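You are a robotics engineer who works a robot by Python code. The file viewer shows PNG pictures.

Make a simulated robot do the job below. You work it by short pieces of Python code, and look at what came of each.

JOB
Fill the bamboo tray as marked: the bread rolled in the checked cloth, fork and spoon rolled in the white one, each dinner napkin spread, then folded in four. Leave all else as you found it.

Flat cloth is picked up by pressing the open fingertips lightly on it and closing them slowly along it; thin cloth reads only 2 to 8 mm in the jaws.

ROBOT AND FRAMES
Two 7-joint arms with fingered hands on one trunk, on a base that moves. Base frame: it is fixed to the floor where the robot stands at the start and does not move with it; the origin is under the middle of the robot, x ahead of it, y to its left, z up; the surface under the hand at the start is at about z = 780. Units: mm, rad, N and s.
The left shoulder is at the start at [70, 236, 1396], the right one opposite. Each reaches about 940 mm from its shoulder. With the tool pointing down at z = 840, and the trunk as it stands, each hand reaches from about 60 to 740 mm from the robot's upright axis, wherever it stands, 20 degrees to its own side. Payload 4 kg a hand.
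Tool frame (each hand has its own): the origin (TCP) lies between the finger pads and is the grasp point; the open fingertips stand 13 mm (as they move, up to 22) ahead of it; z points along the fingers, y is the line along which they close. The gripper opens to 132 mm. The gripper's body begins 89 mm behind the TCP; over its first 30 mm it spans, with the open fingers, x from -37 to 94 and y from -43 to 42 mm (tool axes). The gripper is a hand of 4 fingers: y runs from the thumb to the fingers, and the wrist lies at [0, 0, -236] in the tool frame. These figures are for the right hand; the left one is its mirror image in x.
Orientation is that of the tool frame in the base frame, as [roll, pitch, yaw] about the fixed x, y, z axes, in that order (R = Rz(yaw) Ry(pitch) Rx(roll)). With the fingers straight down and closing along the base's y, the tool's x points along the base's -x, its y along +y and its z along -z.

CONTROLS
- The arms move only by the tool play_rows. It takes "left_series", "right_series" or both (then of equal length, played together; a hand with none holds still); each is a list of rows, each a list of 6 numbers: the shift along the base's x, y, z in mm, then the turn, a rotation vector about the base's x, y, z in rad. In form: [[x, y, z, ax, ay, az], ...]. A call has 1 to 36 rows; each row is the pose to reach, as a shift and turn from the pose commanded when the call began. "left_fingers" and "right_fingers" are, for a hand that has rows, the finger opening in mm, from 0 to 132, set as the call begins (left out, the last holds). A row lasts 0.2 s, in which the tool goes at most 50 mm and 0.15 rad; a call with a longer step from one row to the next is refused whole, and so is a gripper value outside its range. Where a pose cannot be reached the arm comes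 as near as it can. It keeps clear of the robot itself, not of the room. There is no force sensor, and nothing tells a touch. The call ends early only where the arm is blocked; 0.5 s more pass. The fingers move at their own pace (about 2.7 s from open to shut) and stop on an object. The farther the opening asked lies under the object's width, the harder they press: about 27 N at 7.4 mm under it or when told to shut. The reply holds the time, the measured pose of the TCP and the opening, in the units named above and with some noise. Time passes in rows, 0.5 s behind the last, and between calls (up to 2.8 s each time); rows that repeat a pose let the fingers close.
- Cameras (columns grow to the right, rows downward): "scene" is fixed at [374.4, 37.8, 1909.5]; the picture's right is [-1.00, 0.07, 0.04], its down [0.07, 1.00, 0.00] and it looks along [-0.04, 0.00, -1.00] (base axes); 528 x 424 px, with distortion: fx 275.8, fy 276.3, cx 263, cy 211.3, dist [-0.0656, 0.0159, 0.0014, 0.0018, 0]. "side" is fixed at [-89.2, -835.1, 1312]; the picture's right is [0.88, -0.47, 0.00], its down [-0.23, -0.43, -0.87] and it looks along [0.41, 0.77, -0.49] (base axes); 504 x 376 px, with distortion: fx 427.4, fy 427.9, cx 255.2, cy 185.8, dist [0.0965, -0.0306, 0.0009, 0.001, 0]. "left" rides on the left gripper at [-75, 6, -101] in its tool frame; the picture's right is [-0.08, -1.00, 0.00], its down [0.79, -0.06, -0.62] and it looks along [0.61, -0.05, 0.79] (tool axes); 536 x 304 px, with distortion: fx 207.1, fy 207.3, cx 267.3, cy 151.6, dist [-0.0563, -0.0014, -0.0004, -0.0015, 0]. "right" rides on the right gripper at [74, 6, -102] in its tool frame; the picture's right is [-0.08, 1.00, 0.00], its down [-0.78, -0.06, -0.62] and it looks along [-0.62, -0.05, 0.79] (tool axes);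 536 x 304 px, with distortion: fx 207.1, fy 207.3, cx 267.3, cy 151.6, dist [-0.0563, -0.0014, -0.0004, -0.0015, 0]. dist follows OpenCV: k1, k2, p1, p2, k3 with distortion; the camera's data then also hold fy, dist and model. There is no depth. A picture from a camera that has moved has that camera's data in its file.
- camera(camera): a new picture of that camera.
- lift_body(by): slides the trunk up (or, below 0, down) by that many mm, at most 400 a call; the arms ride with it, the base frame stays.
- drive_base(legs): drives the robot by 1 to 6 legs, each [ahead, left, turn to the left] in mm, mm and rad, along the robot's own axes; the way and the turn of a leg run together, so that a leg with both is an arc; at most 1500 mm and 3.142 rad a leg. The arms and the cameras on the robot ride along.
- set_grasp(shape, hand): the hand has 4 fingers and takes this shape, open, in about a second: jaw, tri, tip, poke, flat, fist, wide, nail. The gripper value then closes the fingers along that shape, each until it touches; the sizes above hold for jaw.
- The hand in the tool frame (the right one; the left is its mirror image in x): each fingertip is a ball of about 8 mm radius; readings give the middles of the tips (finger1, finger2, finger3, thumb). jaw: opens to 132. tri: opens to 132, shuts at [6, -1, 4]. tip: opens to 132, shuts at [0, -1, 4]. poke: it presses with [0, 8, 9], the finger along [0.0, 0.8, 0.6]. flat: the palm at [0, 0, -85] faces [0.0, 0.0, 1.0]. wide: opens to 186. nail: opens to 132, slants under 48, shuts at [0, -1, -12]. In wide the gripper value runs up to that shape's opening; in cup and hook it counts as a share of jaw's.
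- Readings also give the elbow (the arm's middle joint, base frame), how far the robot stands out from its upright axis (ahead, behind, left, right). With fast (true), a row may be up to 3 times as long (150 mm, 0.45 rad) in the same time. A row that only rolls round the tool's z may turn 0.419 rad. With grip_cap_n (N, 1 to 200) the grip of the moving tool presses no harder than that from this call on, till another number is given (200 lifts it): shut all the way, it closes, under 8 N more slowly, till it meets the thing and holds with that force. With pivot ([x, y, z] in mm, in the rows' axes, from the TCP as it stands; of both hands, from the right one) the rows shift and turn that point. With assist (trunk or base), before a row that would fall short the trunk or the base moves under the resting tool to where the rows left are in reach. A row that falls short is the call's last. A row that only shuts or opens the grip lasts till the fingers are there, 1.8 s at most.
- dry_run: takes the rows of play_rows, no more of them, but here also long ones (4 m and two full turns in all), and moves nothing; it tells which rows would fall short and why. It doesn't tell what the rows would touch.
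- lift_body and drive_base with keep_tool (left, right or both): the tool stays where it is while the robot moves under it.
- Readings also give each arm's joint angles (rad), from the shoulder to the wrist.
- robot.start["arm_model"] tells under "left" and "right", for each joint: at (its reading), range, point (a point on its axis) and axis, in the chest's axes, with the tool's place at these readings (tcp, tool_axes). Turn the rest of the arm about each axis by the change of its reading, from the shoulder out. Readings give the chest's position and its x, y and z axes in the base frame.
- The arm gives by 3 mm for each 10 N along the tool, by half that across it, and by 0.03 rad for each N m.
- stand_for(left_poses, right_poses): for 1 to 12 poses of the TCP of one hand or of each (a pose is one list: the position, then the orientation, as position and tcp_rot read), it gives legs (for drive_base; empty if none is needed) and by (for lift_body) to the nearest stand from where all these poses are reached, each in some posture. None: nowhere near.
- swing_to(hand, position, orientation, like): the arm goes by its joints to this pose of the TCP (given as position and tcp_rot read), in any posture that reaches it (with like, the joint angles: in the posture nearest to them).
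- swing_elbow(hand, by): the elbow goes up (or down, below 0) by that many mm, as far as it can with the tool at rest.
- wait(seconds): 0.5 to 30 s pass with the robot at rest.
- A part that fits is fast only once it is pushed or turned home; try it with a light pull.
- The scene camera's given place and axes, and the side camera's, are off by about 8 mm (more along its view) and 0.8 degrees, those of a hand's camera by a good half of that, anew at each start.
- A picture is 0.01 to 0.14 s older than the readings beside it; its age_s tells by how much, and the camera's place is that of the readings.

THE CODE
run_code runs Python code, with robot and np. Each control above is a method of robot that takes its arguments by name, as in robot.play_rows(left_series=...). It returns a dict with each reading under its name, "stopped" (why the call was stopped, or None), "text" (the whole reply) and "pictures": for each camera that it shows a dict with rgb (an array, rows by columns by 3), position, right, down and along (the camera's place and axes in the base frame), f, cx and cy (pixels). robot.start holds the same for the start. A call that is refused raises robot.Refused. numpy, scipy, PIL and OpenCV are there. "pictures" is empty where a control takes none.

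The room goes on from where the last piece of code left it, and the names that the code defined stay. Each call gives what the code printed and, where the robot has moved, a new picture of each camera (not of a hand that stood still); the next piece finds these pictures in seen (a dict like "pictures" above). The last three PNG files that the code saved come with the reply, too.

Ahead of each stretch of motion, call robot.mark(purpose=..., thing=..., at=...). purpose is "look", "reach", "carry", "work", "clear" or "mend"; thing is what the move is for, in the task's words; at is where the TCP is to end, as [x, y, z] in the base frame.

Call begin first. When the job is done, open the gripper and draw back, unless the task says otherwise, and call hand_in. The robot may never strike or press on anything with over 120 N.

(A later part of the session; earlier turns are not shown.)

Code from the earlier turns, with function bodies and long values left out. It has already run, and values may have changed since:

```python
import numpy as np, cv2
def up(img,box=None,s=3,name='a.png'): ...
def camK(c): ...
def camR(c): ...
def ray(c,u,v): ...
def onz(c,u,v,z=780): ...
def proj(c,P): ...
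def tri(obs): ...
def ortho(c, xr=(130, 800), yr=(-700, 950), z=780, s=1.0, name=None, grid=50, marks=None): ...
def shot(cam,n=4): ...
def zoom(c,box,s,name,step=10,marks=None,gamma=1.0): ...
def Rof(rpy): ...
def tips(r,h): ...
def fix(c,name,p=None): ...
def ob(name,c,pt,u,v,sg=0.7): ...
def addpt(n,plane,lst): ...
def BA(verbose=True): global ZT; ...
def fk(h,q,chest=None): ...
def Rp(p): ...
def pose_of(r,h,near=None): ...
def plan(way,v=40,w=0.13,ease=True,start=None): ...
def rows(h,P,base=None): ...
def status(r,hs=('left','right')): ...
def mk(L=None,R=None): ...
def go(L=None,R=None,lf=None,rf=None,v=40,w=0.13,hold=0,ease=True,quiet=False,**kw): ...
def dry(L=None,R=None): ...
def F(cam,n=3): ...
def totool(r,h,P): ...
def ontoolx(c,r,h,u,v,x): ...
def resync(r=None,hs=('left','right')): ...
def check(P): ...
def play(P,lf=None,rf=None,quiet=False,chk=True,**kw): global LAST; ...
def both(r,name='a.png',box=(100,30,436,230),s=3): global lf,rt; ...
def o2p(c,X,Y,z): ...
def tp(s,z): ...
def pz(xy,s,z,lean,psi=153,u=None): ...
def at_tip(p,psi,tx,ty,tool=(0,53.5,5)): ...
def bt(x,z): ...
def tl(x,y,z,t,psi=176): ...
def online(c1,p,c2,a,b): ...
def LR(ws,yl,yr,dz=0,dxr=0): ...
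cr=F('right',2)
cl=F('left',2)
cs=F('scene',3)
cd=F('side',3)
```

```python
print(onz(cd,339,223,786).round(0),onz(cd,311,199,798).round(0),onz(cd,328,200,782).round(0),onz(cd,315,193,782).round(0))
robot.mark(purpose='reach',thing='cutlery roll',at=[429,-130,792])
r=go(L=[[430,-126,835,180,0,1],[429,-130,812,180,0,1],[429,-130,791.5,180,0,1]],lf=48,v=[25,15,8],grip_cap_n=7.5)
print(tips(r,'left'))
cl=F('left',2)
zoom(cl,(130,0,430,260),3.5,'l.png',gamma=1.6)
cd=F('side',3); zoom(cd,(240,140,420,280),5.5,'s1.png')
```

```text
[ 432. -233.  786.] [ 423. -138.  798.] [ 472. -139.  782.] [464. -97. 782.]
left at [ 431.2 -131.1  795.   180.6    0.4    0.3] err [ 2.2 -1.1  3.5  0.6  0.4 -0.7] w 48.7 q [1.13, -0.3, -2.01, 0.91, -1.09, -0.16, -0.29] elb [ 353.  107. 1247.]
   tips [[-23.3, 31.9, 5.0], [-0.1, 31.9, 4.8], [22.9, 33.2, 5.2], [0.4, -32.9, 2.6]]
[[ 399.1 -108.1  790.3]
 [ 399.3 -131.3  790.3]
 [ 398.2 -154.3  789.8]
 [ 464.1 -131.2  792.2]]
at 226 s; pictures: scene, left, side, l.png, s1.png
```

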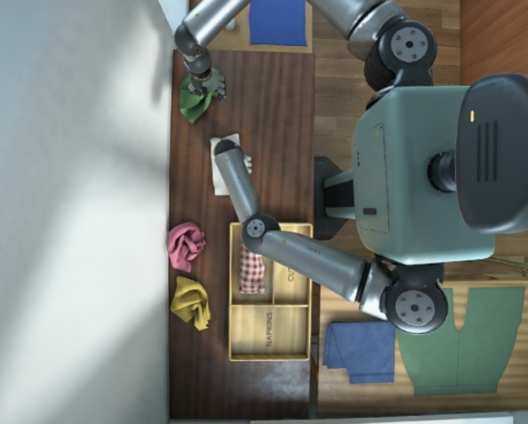

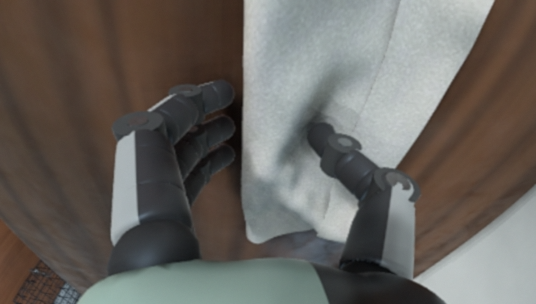

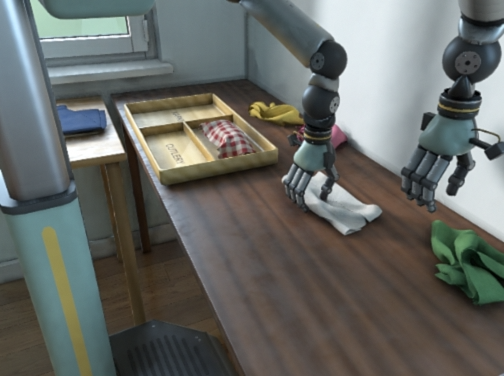

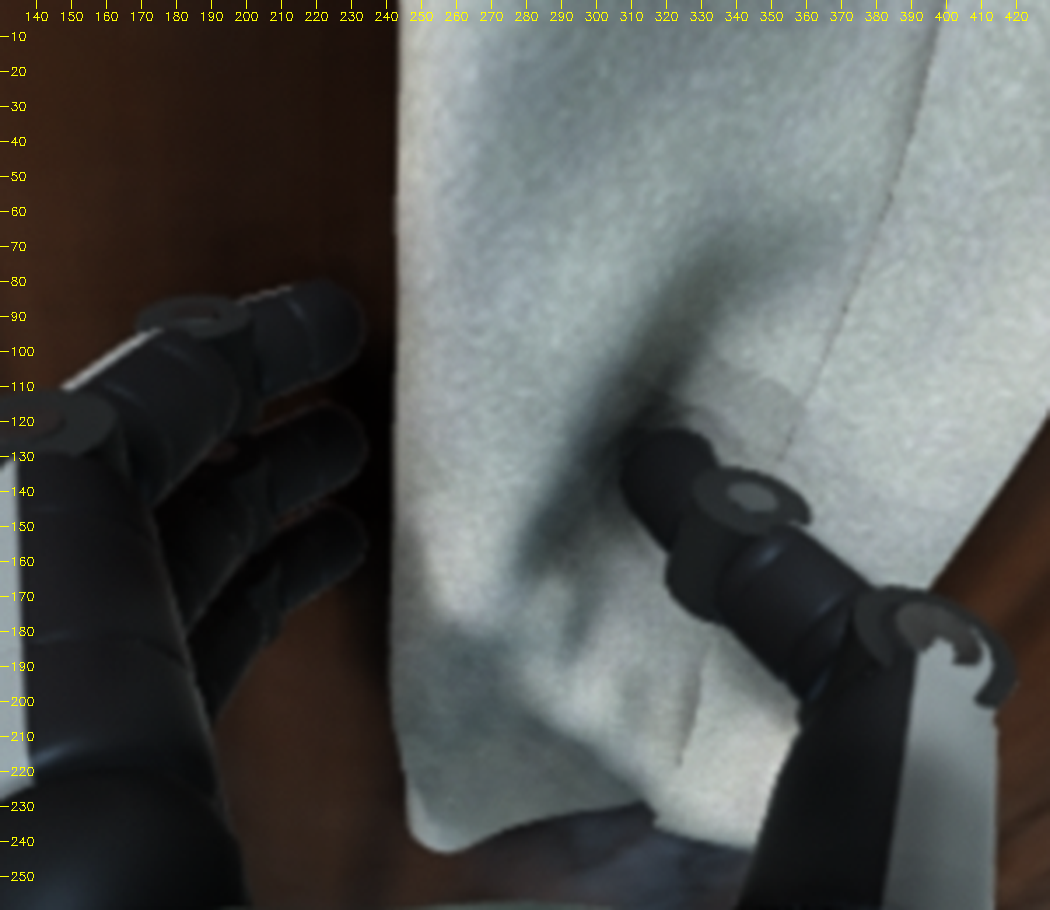

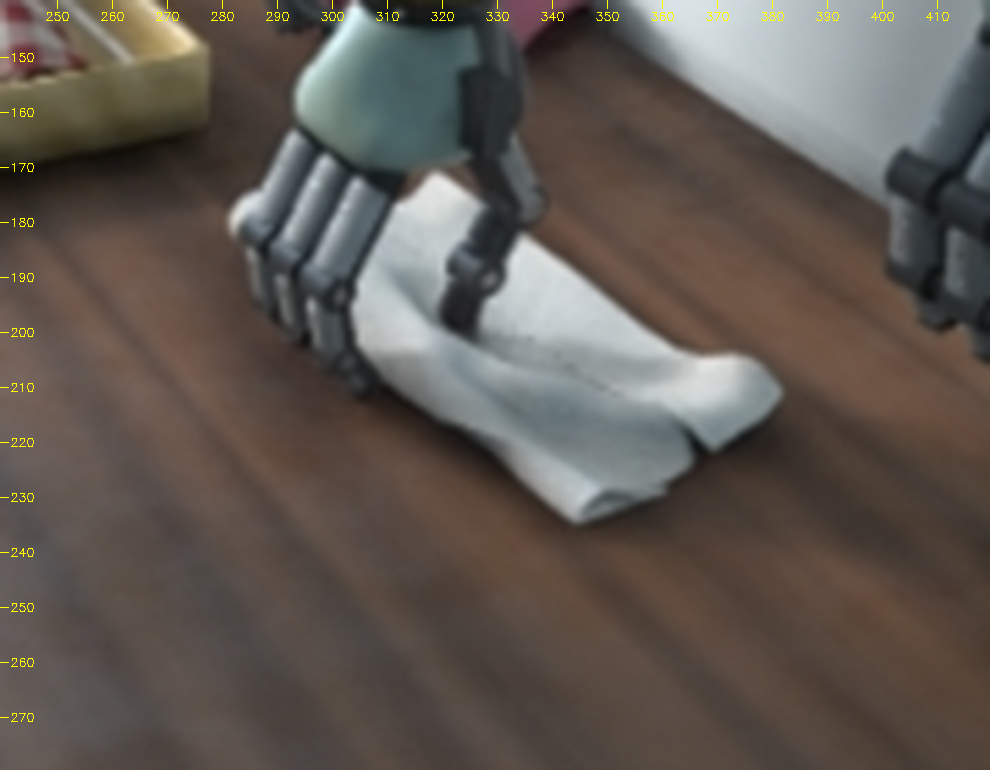

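```python
r=go(L=[[428,-130,791.3,180,0,0.5]],lf=0,v=1,ease=False,hold=6,grip_cap_n=7.5)
print(tips(r,'left'))
cl=F('left',2)
zoom(cl,(130,0,430,260),3.5,'l.png',gamma=1.0)
cd=F('side',3); zoom(cd,(240,140,420,280),5.5,'s1.png')
cr=F('right',2); zoom(cr,(200,120,400,290),5,'r.png')
```

```text
left at [ 428.3 -133.5  794.9  180.     0.2   -0.2] err [ 0.3 -3.5  3.6  0.   0.2 -0.7] w 18.8 q [1.13, -0.3, -2.01, 0.93, -1.08, -0.17, -0.29] elb [ 356.  106. 1246.]
   tips [[-22.5, 9.3, 6.1], [0.5, 7.2, 4.5], [23.6, 8.0, 5.2], [0.0, -28.0, 3.1]]
[[ 419.  -111.   788.8]
 [ 421.1 -134.   790.4]
 [ 420.3 -157.1  789.6]
 [ 456.3 -133.5  791.9]]
at 229 s; pictures: scene, left, side, l.png, s1.png, r.png
```

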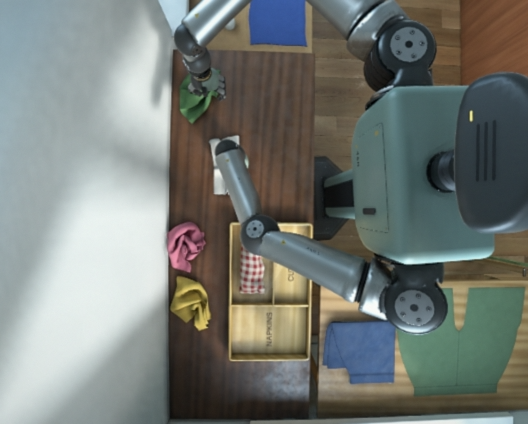

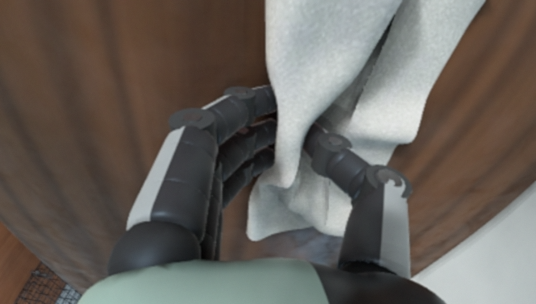

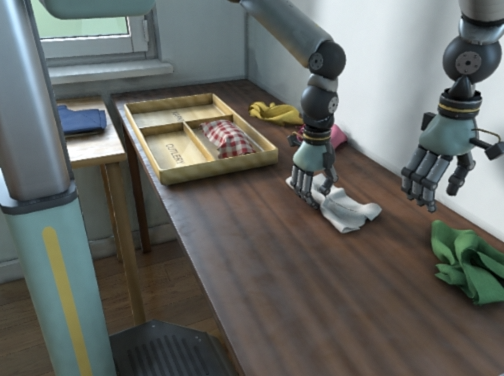

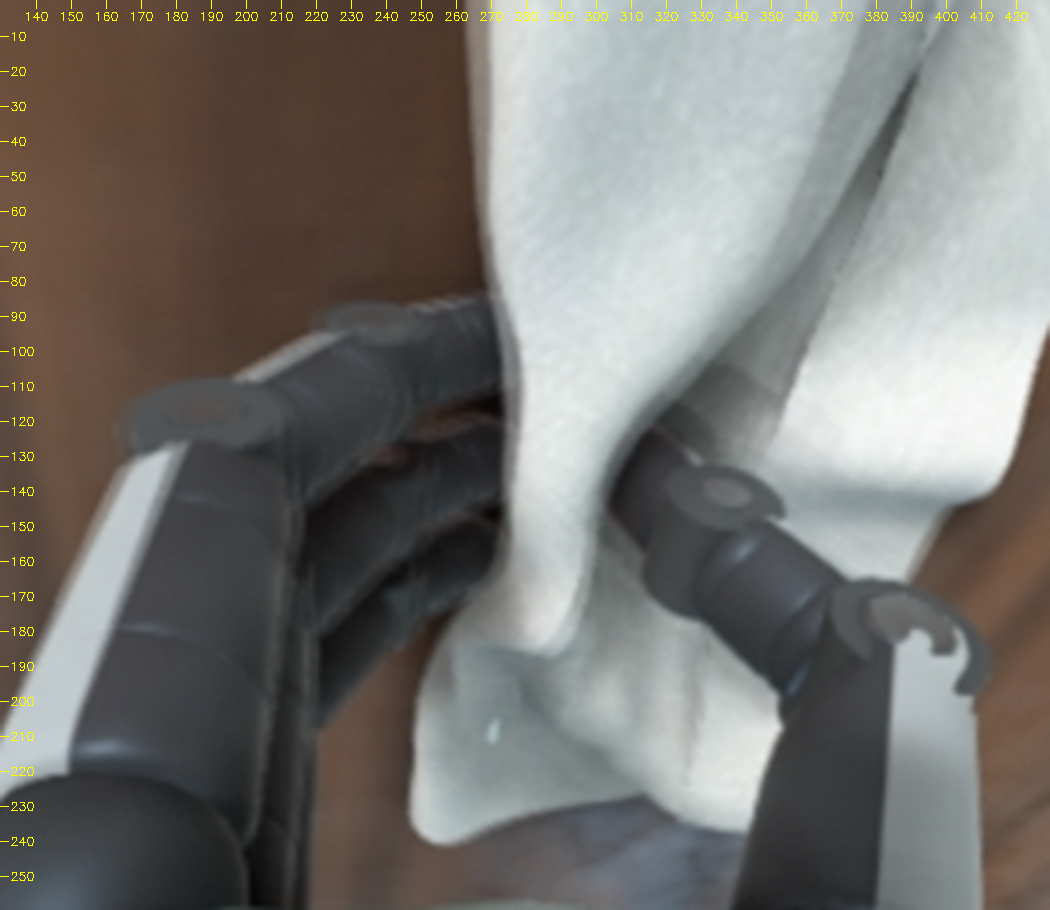

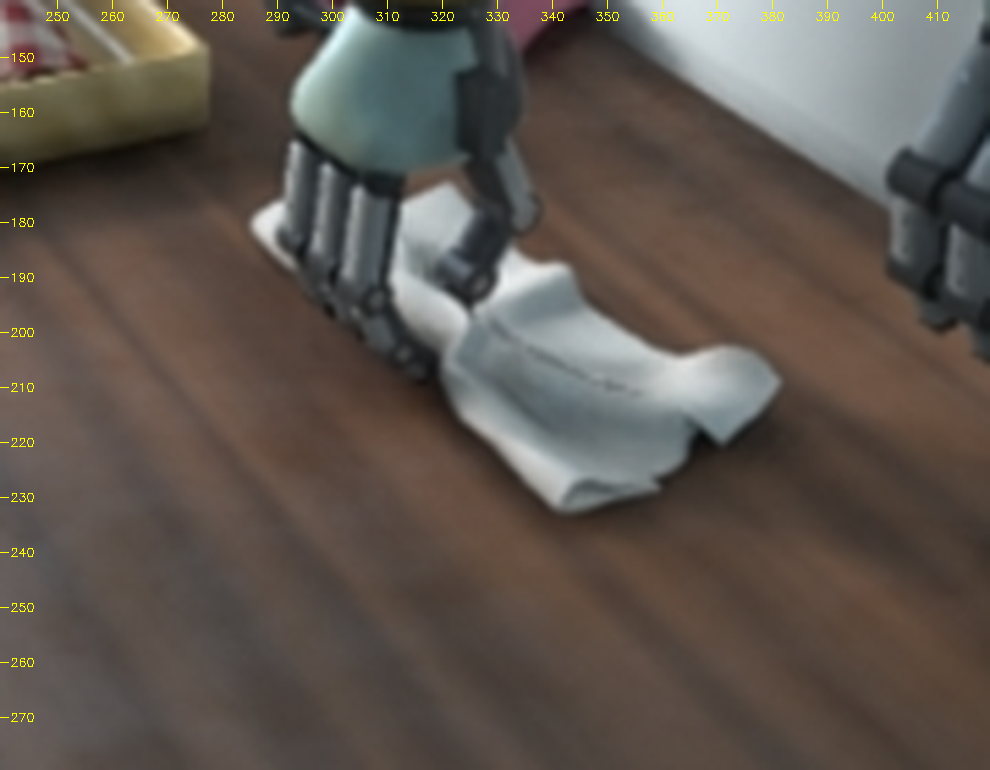

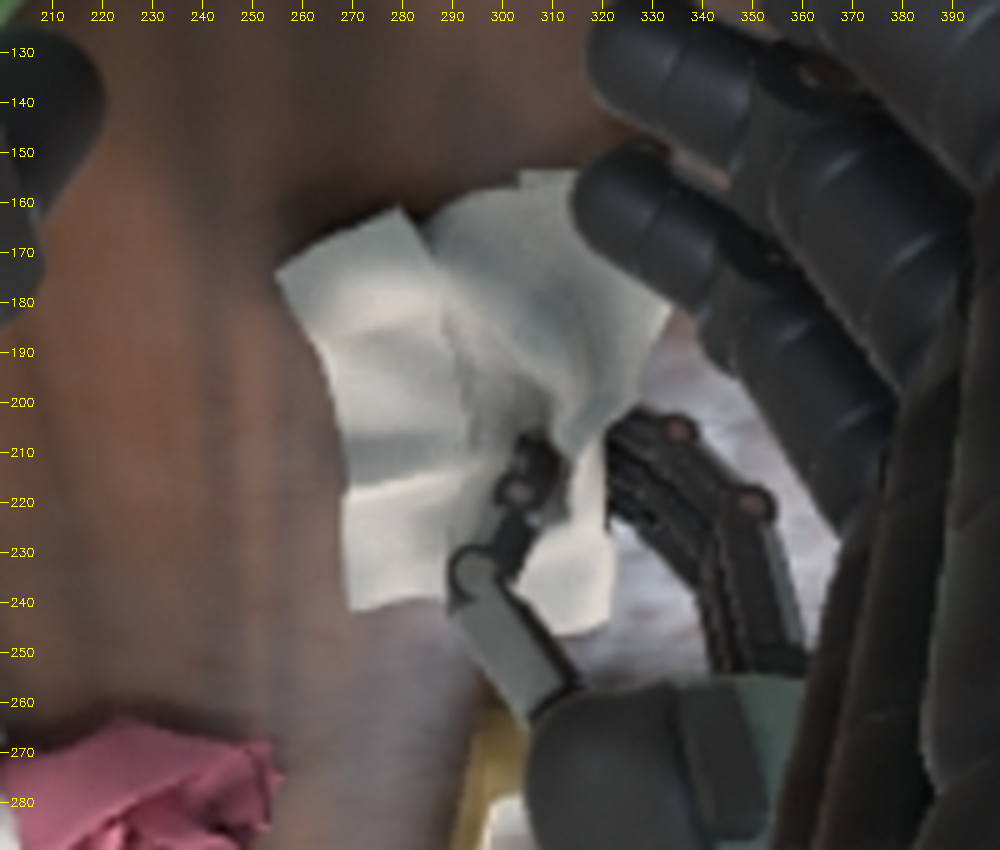

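```python
r=go(L=[[441,-131,792.3,180,0,0.5]],lf=0,v=2.5,ease=False,hold=2,grip_cap_n=10)
print(tips(r,'left'))
cl=F('left',2)
zoom(cl,(130,0,430,260),3.5,'l.png',gamma=1.0)
cd=F('side',3); zoom(cd,(240,140,420,280),5.5,'s1.png')
cr=F('right',2); zoom(cr,(200,120,400,290),5,'r.png')
```

```text
left at [ 440.7 -131.4  793.6  180.2    0.2    0.1] err [-0.3 -0.4  1.3  0.2  0.2 -0.4] w 5.6 q [1.13, -0.31, -2.02, 0.87, -1.08, -0.14, -0.33] elb [ 355.  104. 1248.]
   tips [[-23.3, -1.7, 3.7], [0.4, -0.9, 4.9], [22.9, -2.0, 3.9], [0.2, -19.7, 2.5]]
[[ 442.3 -108.1  790. ]
 [ 441.6 -131.8  788.7]
 [ 442.8 -154.3  789.6]
 [ 460.4 -131.5  791.1]]
at 231 s; pictures: scene, left, side, l.png, s1.png, r.png
```

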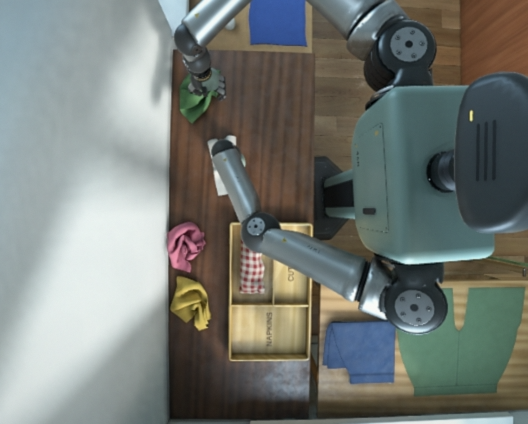

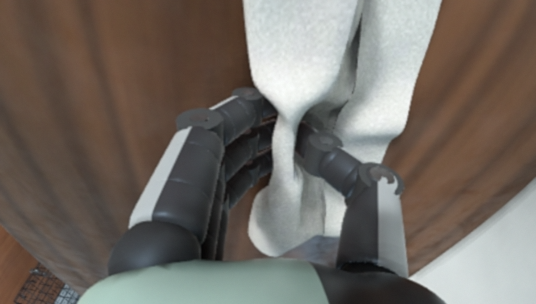

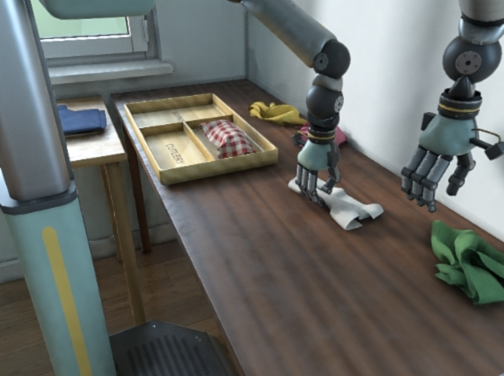

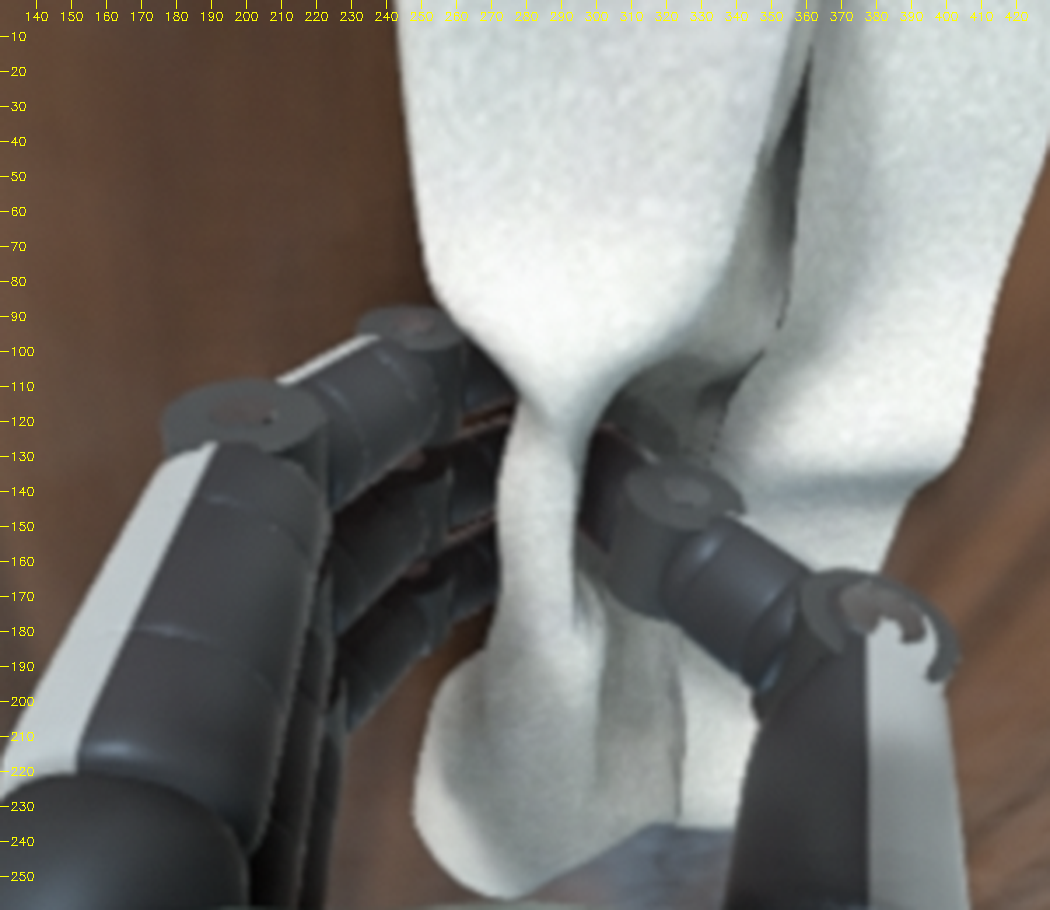

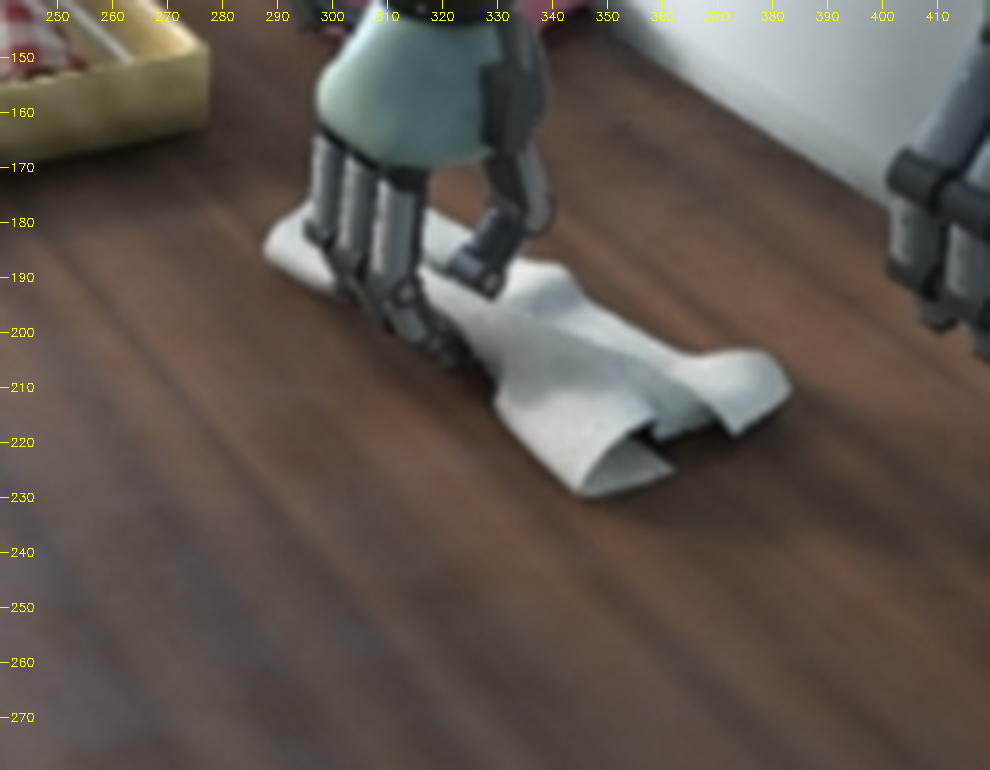

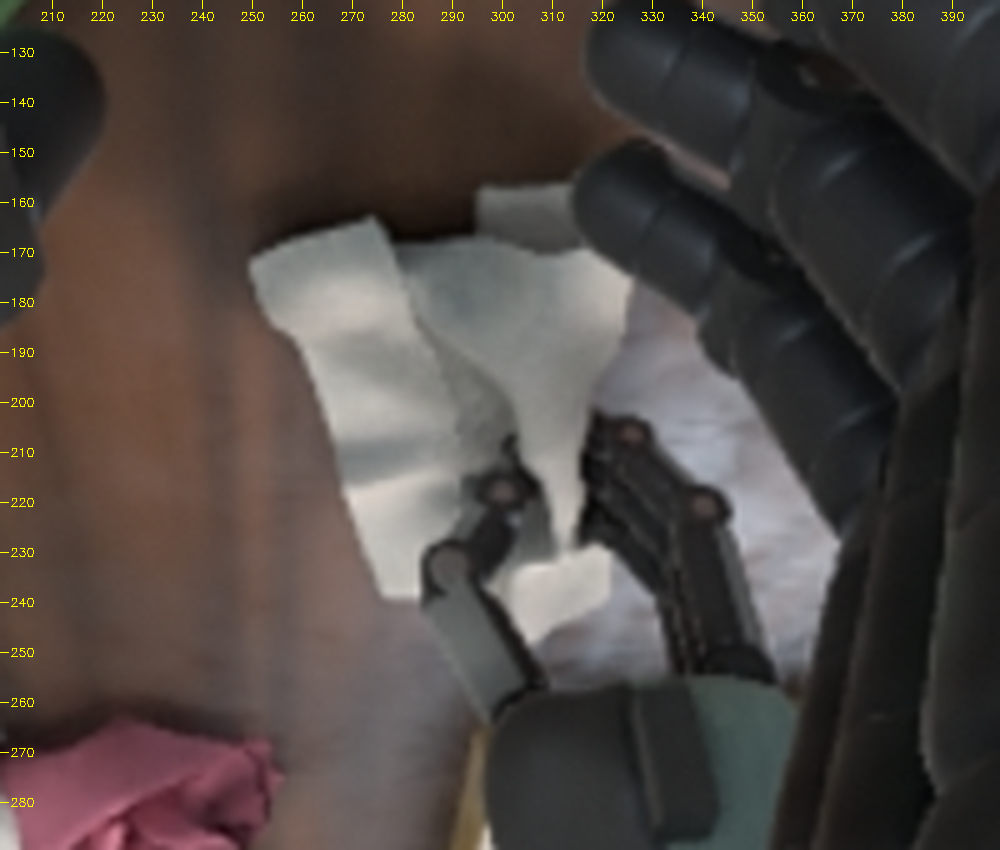

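```python
robot.mark(purpose='work',thing='cutlery roll',at=[441,-131,900])
r=go(L=[[441,-131,818,180,4,0]],v=5)
print(tips(r,'left'))
cl=F('left',2)
zoom(cl,(130,0,430,260),3.5,'l.png',gamma=1.0)
cd=F('side',3); zoom(cd,(240,140,420,280),5.5,'s1.png')
cr=F('right',2); zoom(cr,(200,120,400,290),5,'r.png')
```

```text
left at [ 441.7 -131.7  817.   180.2    4.2   -0.2] err [ 0.7 -0.7 -1.   0.2  0.2 -0.2] w 5.6 q [1.17, -0.36, -2.0, 0.85, -1.18, -0.13, -0.29] elb [ 351.   85. 1261.]
   tips [[-23.3, -1.7, 3.7], [0.4, -0.9, 4.9], [23.2, -3.0, 3.9], [0.2, -19.7, 2.5]]
[[ 443.3 -108.2  815. ]
 [ 442.6 -131.7  812.1]
 [ 444.8 -154.5  811.4]
 [ 461.4 -131.6  814.6]]
at 234 s; pictures: scene, left, side, l.png, s1.png, r.png
```

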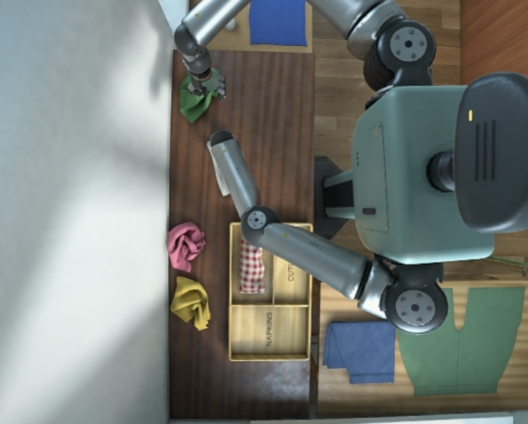

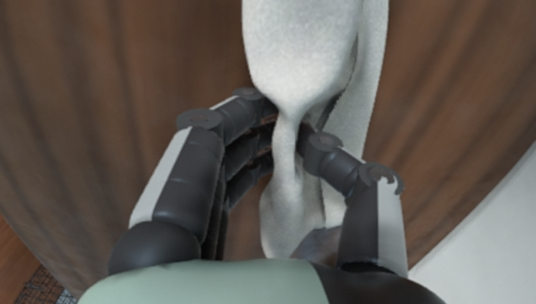

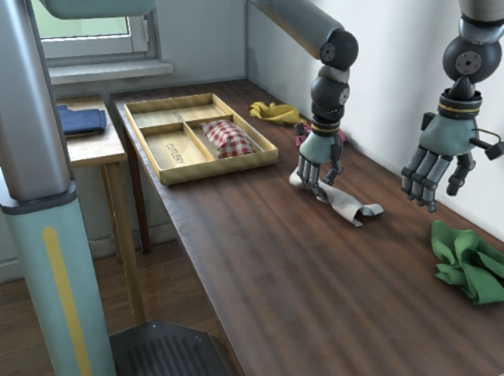

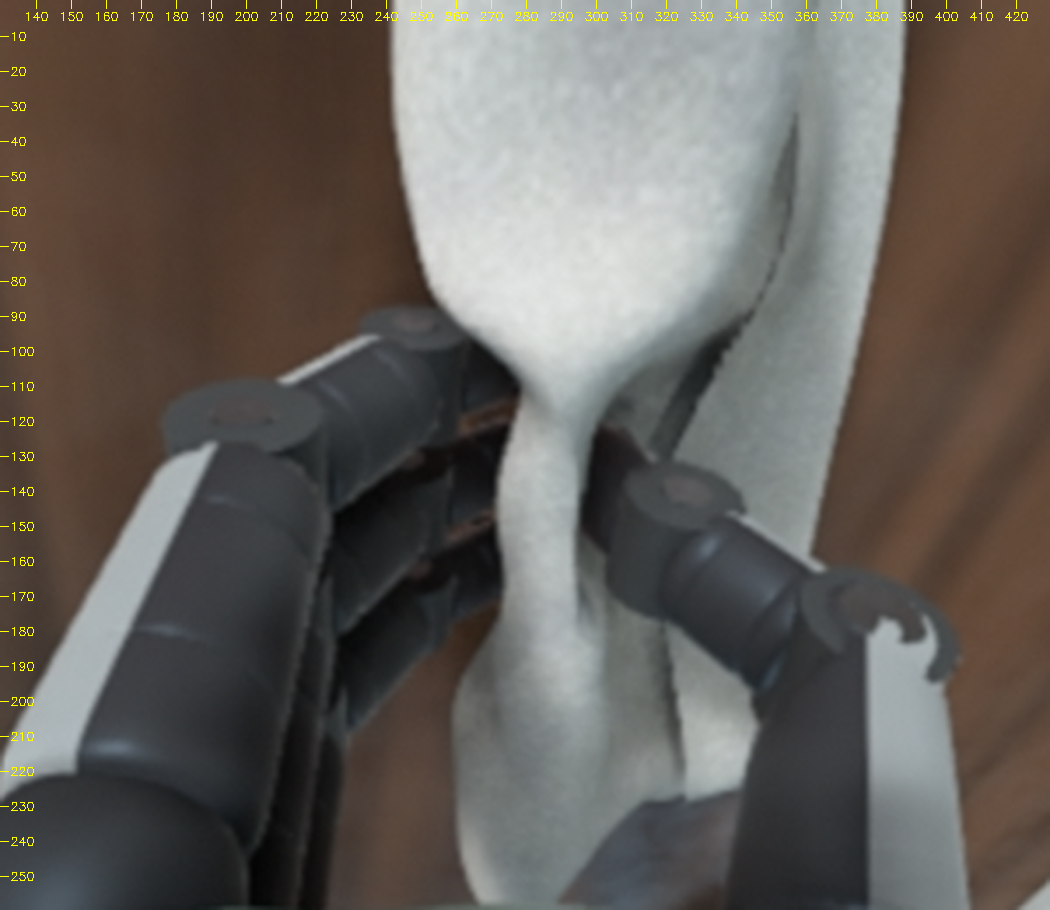

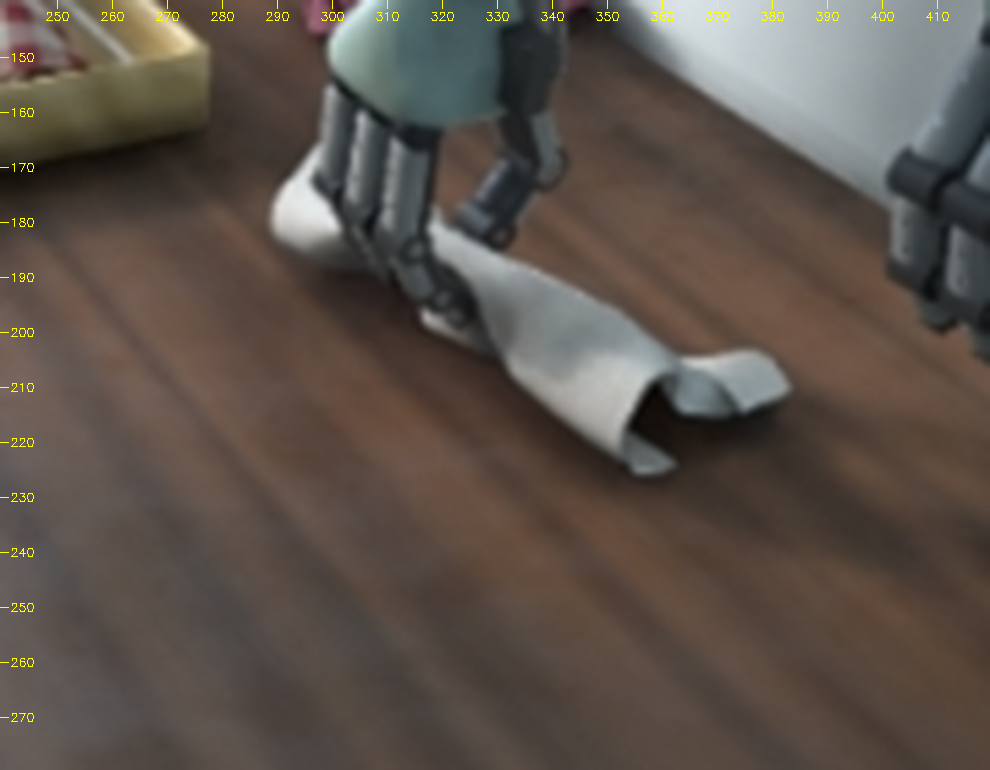

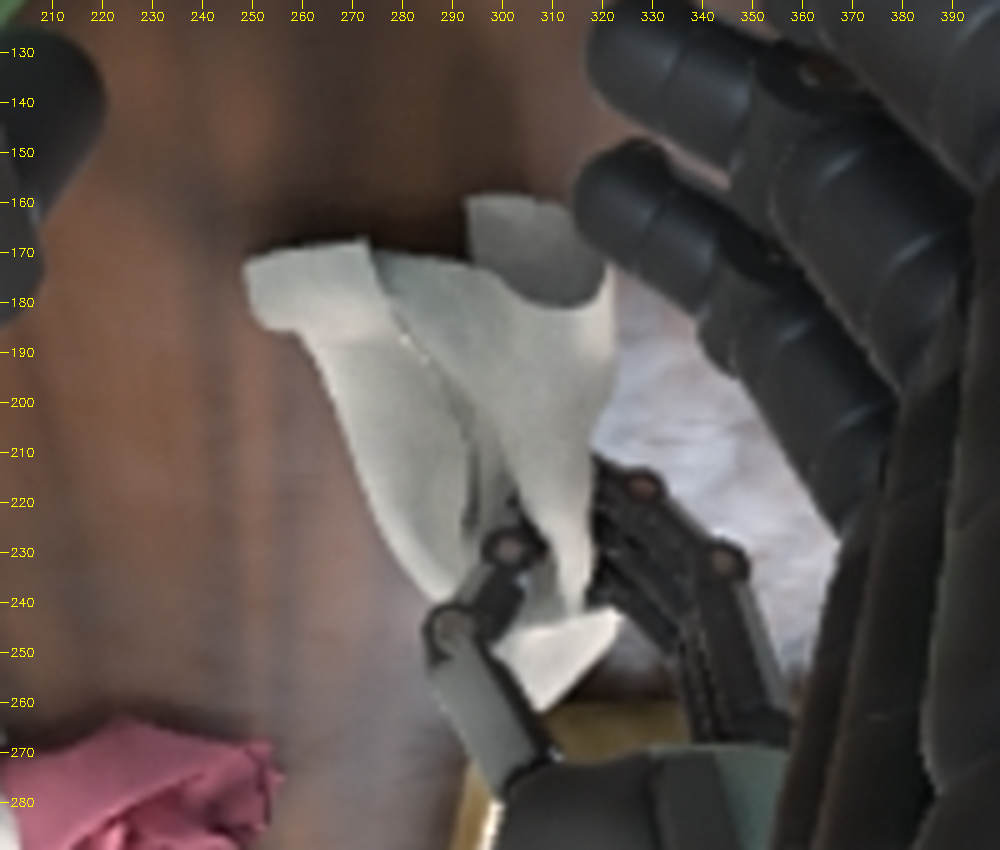

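```python
W=[[441,-125,860,180,4,0],[430,-95,930,180,5,0],[400,-40,985,179,6,0]]
dry(W+[[300,150,1000,177,8,10],[150,280,1000,176,8,30],[150,280,950,176,8,30],[215,277,880,176,8,15],[205,277,805,176,6,0]],None)
robot.mark(purpose='carry',thing='cutlery roll',at=[205,277,803])
r=go(L=W,v=[10,14,16])
cl=F('left',2)
zoom(cl,(130,0,430,260),3.5,'l.png',gamma=1.0)
cd=F('side',3); zoom(cd,(220,60,400,230),5.5,'s1.png')
cr=F('right',2); zoom(cr,(200,150,440,304),4.5,'r.png')
```

```text
every row is in reach
left fingertips at the last pose, as now bent (base frame): [[209.0, 300.0, 803.0], [206.0, 278.0, 800.0], [207.0, 254.0, 798.0], [224.0, 276.0, 803.0]]
left at [399.8 -39.9 984.4 179.5   6.2  -0.4] err [-0.2  0.1 -0.6  0.5  0.2 -0.4] w 5.6 q [1.68, -0.07, -2.0, 1.75, -1.22, 0.04, 0.22] elb [ 414.  184. 1420.]
   tips [[-23.3, -1.7, 3.7], [0.4, -0.9, 4.9], [23.2, -3.0, 3.9], [0.2, -19.7, 2.5]]
at 239 s; pictures: scene, left, side, l.png, s1.png, r.png
```

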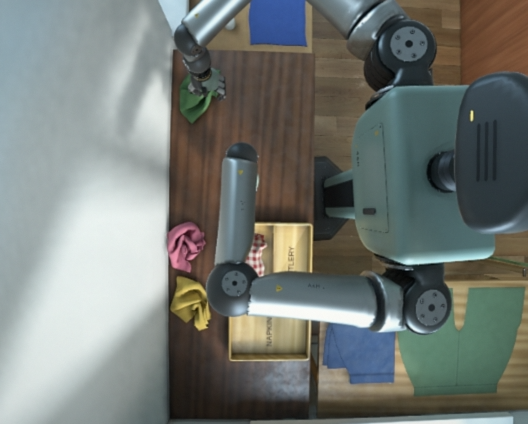

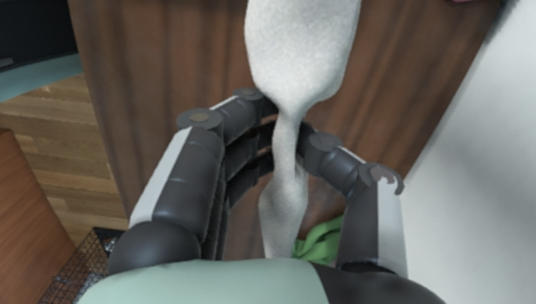

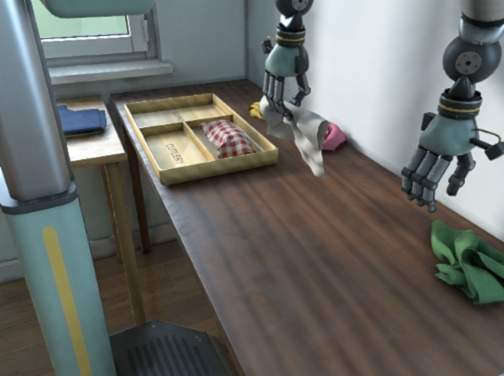

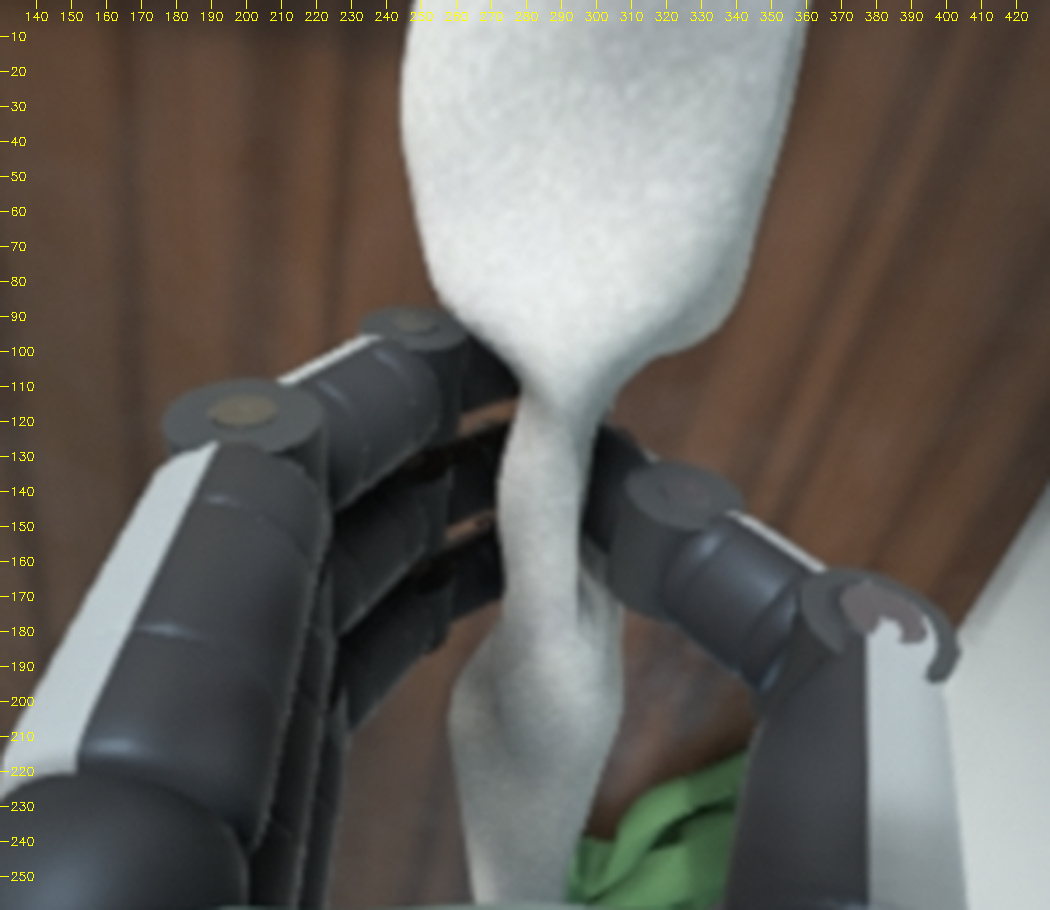

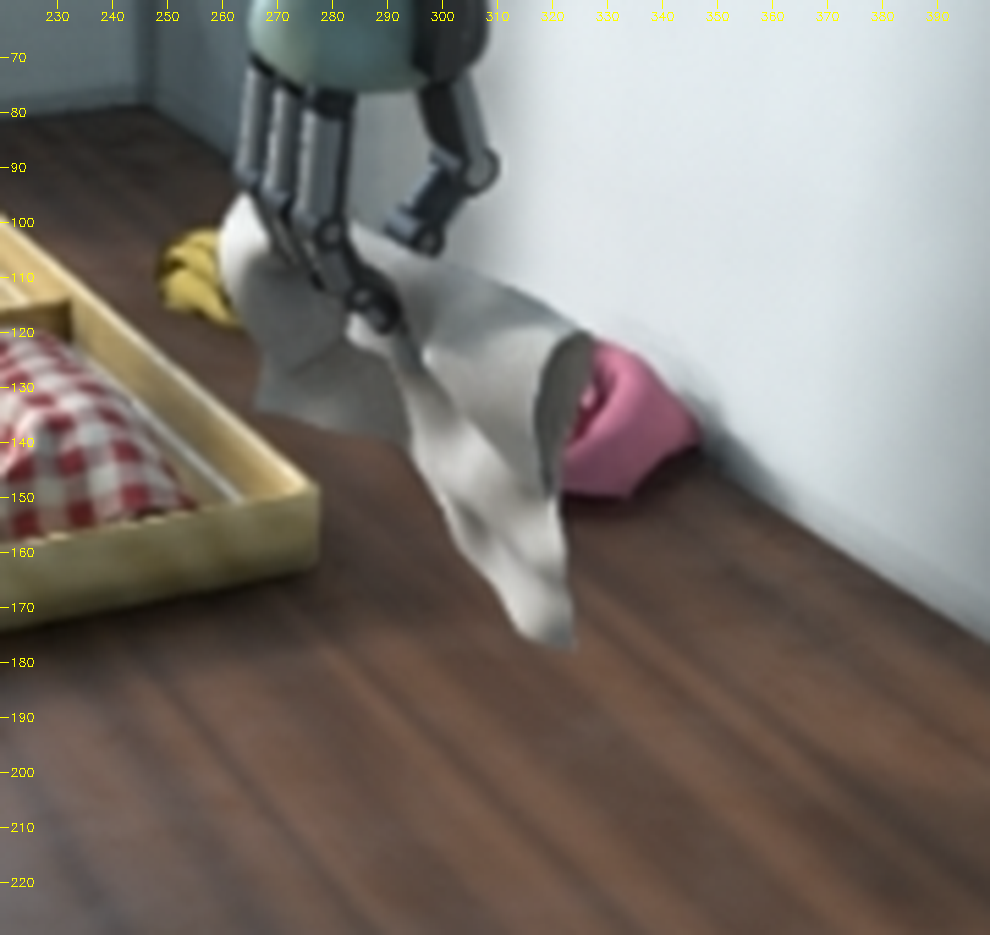

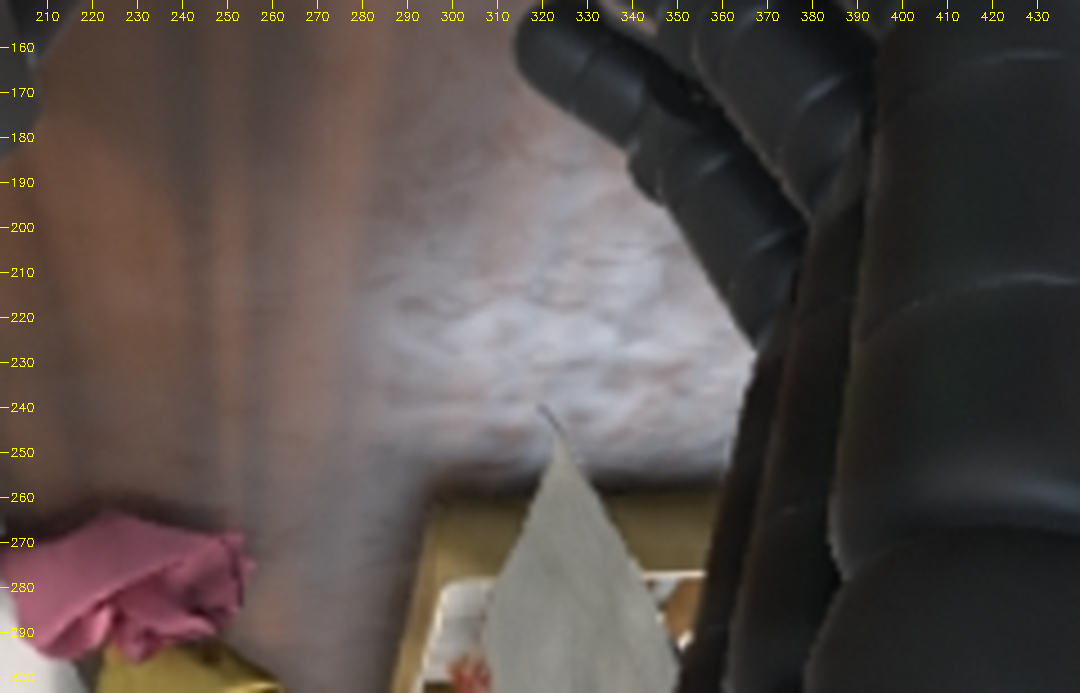

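```python
cd=F('side',6)
print('tail right corner',tri([(cr,320,240),(cd,324,177.5)]))
def onx(c,u,v,x):
    d=ray(c,u,v); d=d[1] if isinstance(d,tuple) else d
    o=np.array(c['position']); return o+d*(x-o[0])/d[0]
def ony(c,u,v,y):
    d=ray(c,u,v); d=d[1] if isinstance(d,tuple) else d
    o=np.array(c['position']); return o+d*(y-o[1])/d[1]
for nm,(u,v) in dict(tailR=(324,177.5),tailL=(266,134),tailmid=(294,141),P1R=(321,151),topR=(325,120),P1L=(270,127),P1mid=(284,120),topL=(264,95)).items():
    print(nm,[onx(cd,u,v,x).round(0) for x in (395,410,425)])
zoom(cd,(250,85,340,185),10,'s1.png',gamma=1.3)
```

```text
tail right corner (array([ 443.6, -152.4,  856.6]), [0.07179743573240638, 0.07179743573221653])
tailR [array([ 395., -215.,  899.]), array([ 410., -195.,  886.]), array([ 425., -176.,  873.])]
tailL [array([395.,  30., 905.]), array([410.,  56., 892.]), array([425.,  83., 879.])]
tailmid [array([395., -98., 935.]), array([410., -75., 923.]), array([425., -52., 911.])]
P1R [array([ 395., -197.,  951.]), array([ 410., -178.,  940.]), array([ 425., -158.,  928.])]
topR [array([ 395., -202., 1018.]), array([ 410., -182., 1009.]), array([ 425., -163., 1000.])]
P1L [array([395.,  10., 930.]), array([410.,  36., 918.]), array([425.,  63., 906.])]
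P1mid [array([395., -53., 969.]), array([410., -28., 958.]), array([425.,  -4., 947.])]
topL [array([ 395.,   42., 1000.]), array([410.,  69., 990.]), array([425.,  96., 980.])]
at 239 s; pictures: s1.png
```

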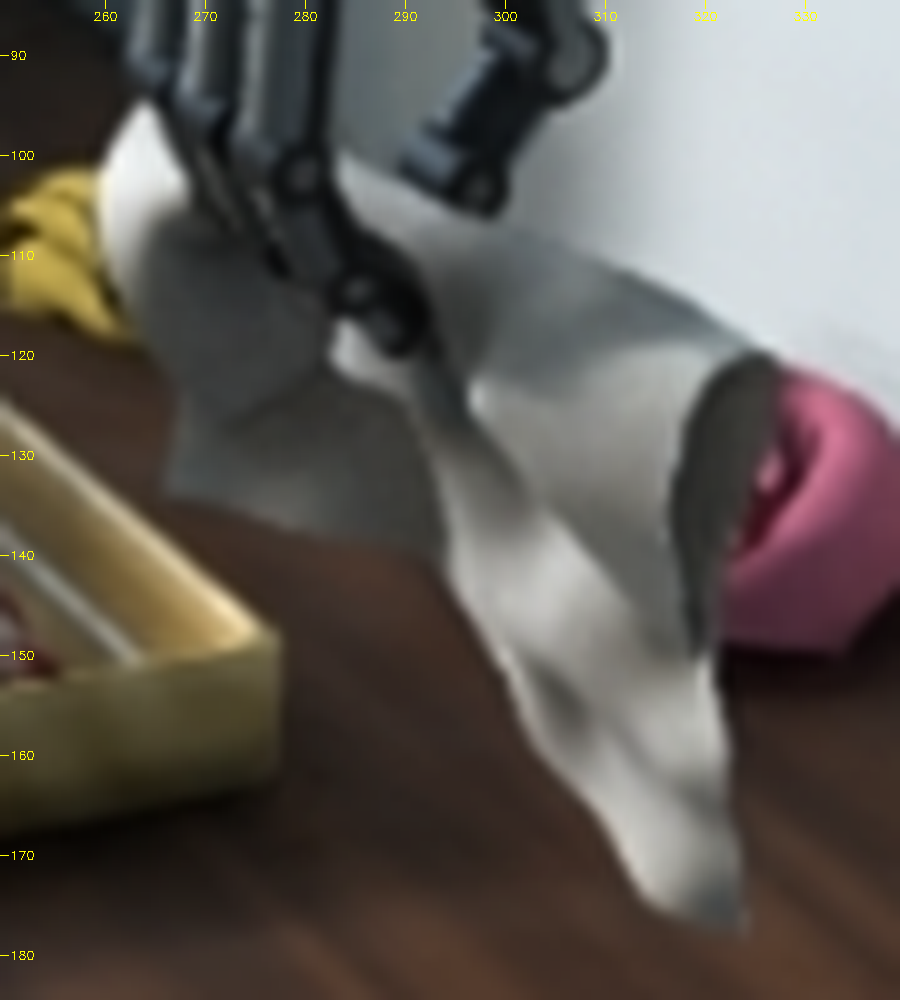

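```python
W=[[340,90,1008,177,8,10],[240,235,1012,176,9,22],[185,283,1005,176,9,30]]
r=go(L=W,v=22,w=0.07)
cl=F('left',2)
zoom(cl,(0,0,536,304),2,'l.png',gamma=1.0)
cd=F('side',6); zoom(cd,(110,50,240,190),7.5,'s1.png')
cs=F('scene',4); zoom(cs,(220,200,360,380),6,'c.png')
```

```text
left at [ 185.8  282.  1005.6  176.3    9.1   29.5] err [ 0.8 -1.   0.6  0.3  0.1 -0.5] w 5.6 q [1.73, 0.85, -2.29, 2.44, -1.29, 0.13, -0.15] elb [ 319.  482. 1413.]
   tips [[-23.3, -1.7, 3.7], [0.4, -0.9, 4.9], [23.2, -3.0, 3.9], [0.2, -19.7, 2.5]]
at 244 s; pictures: scene, left, side, l.png, s1.png, c.png
```

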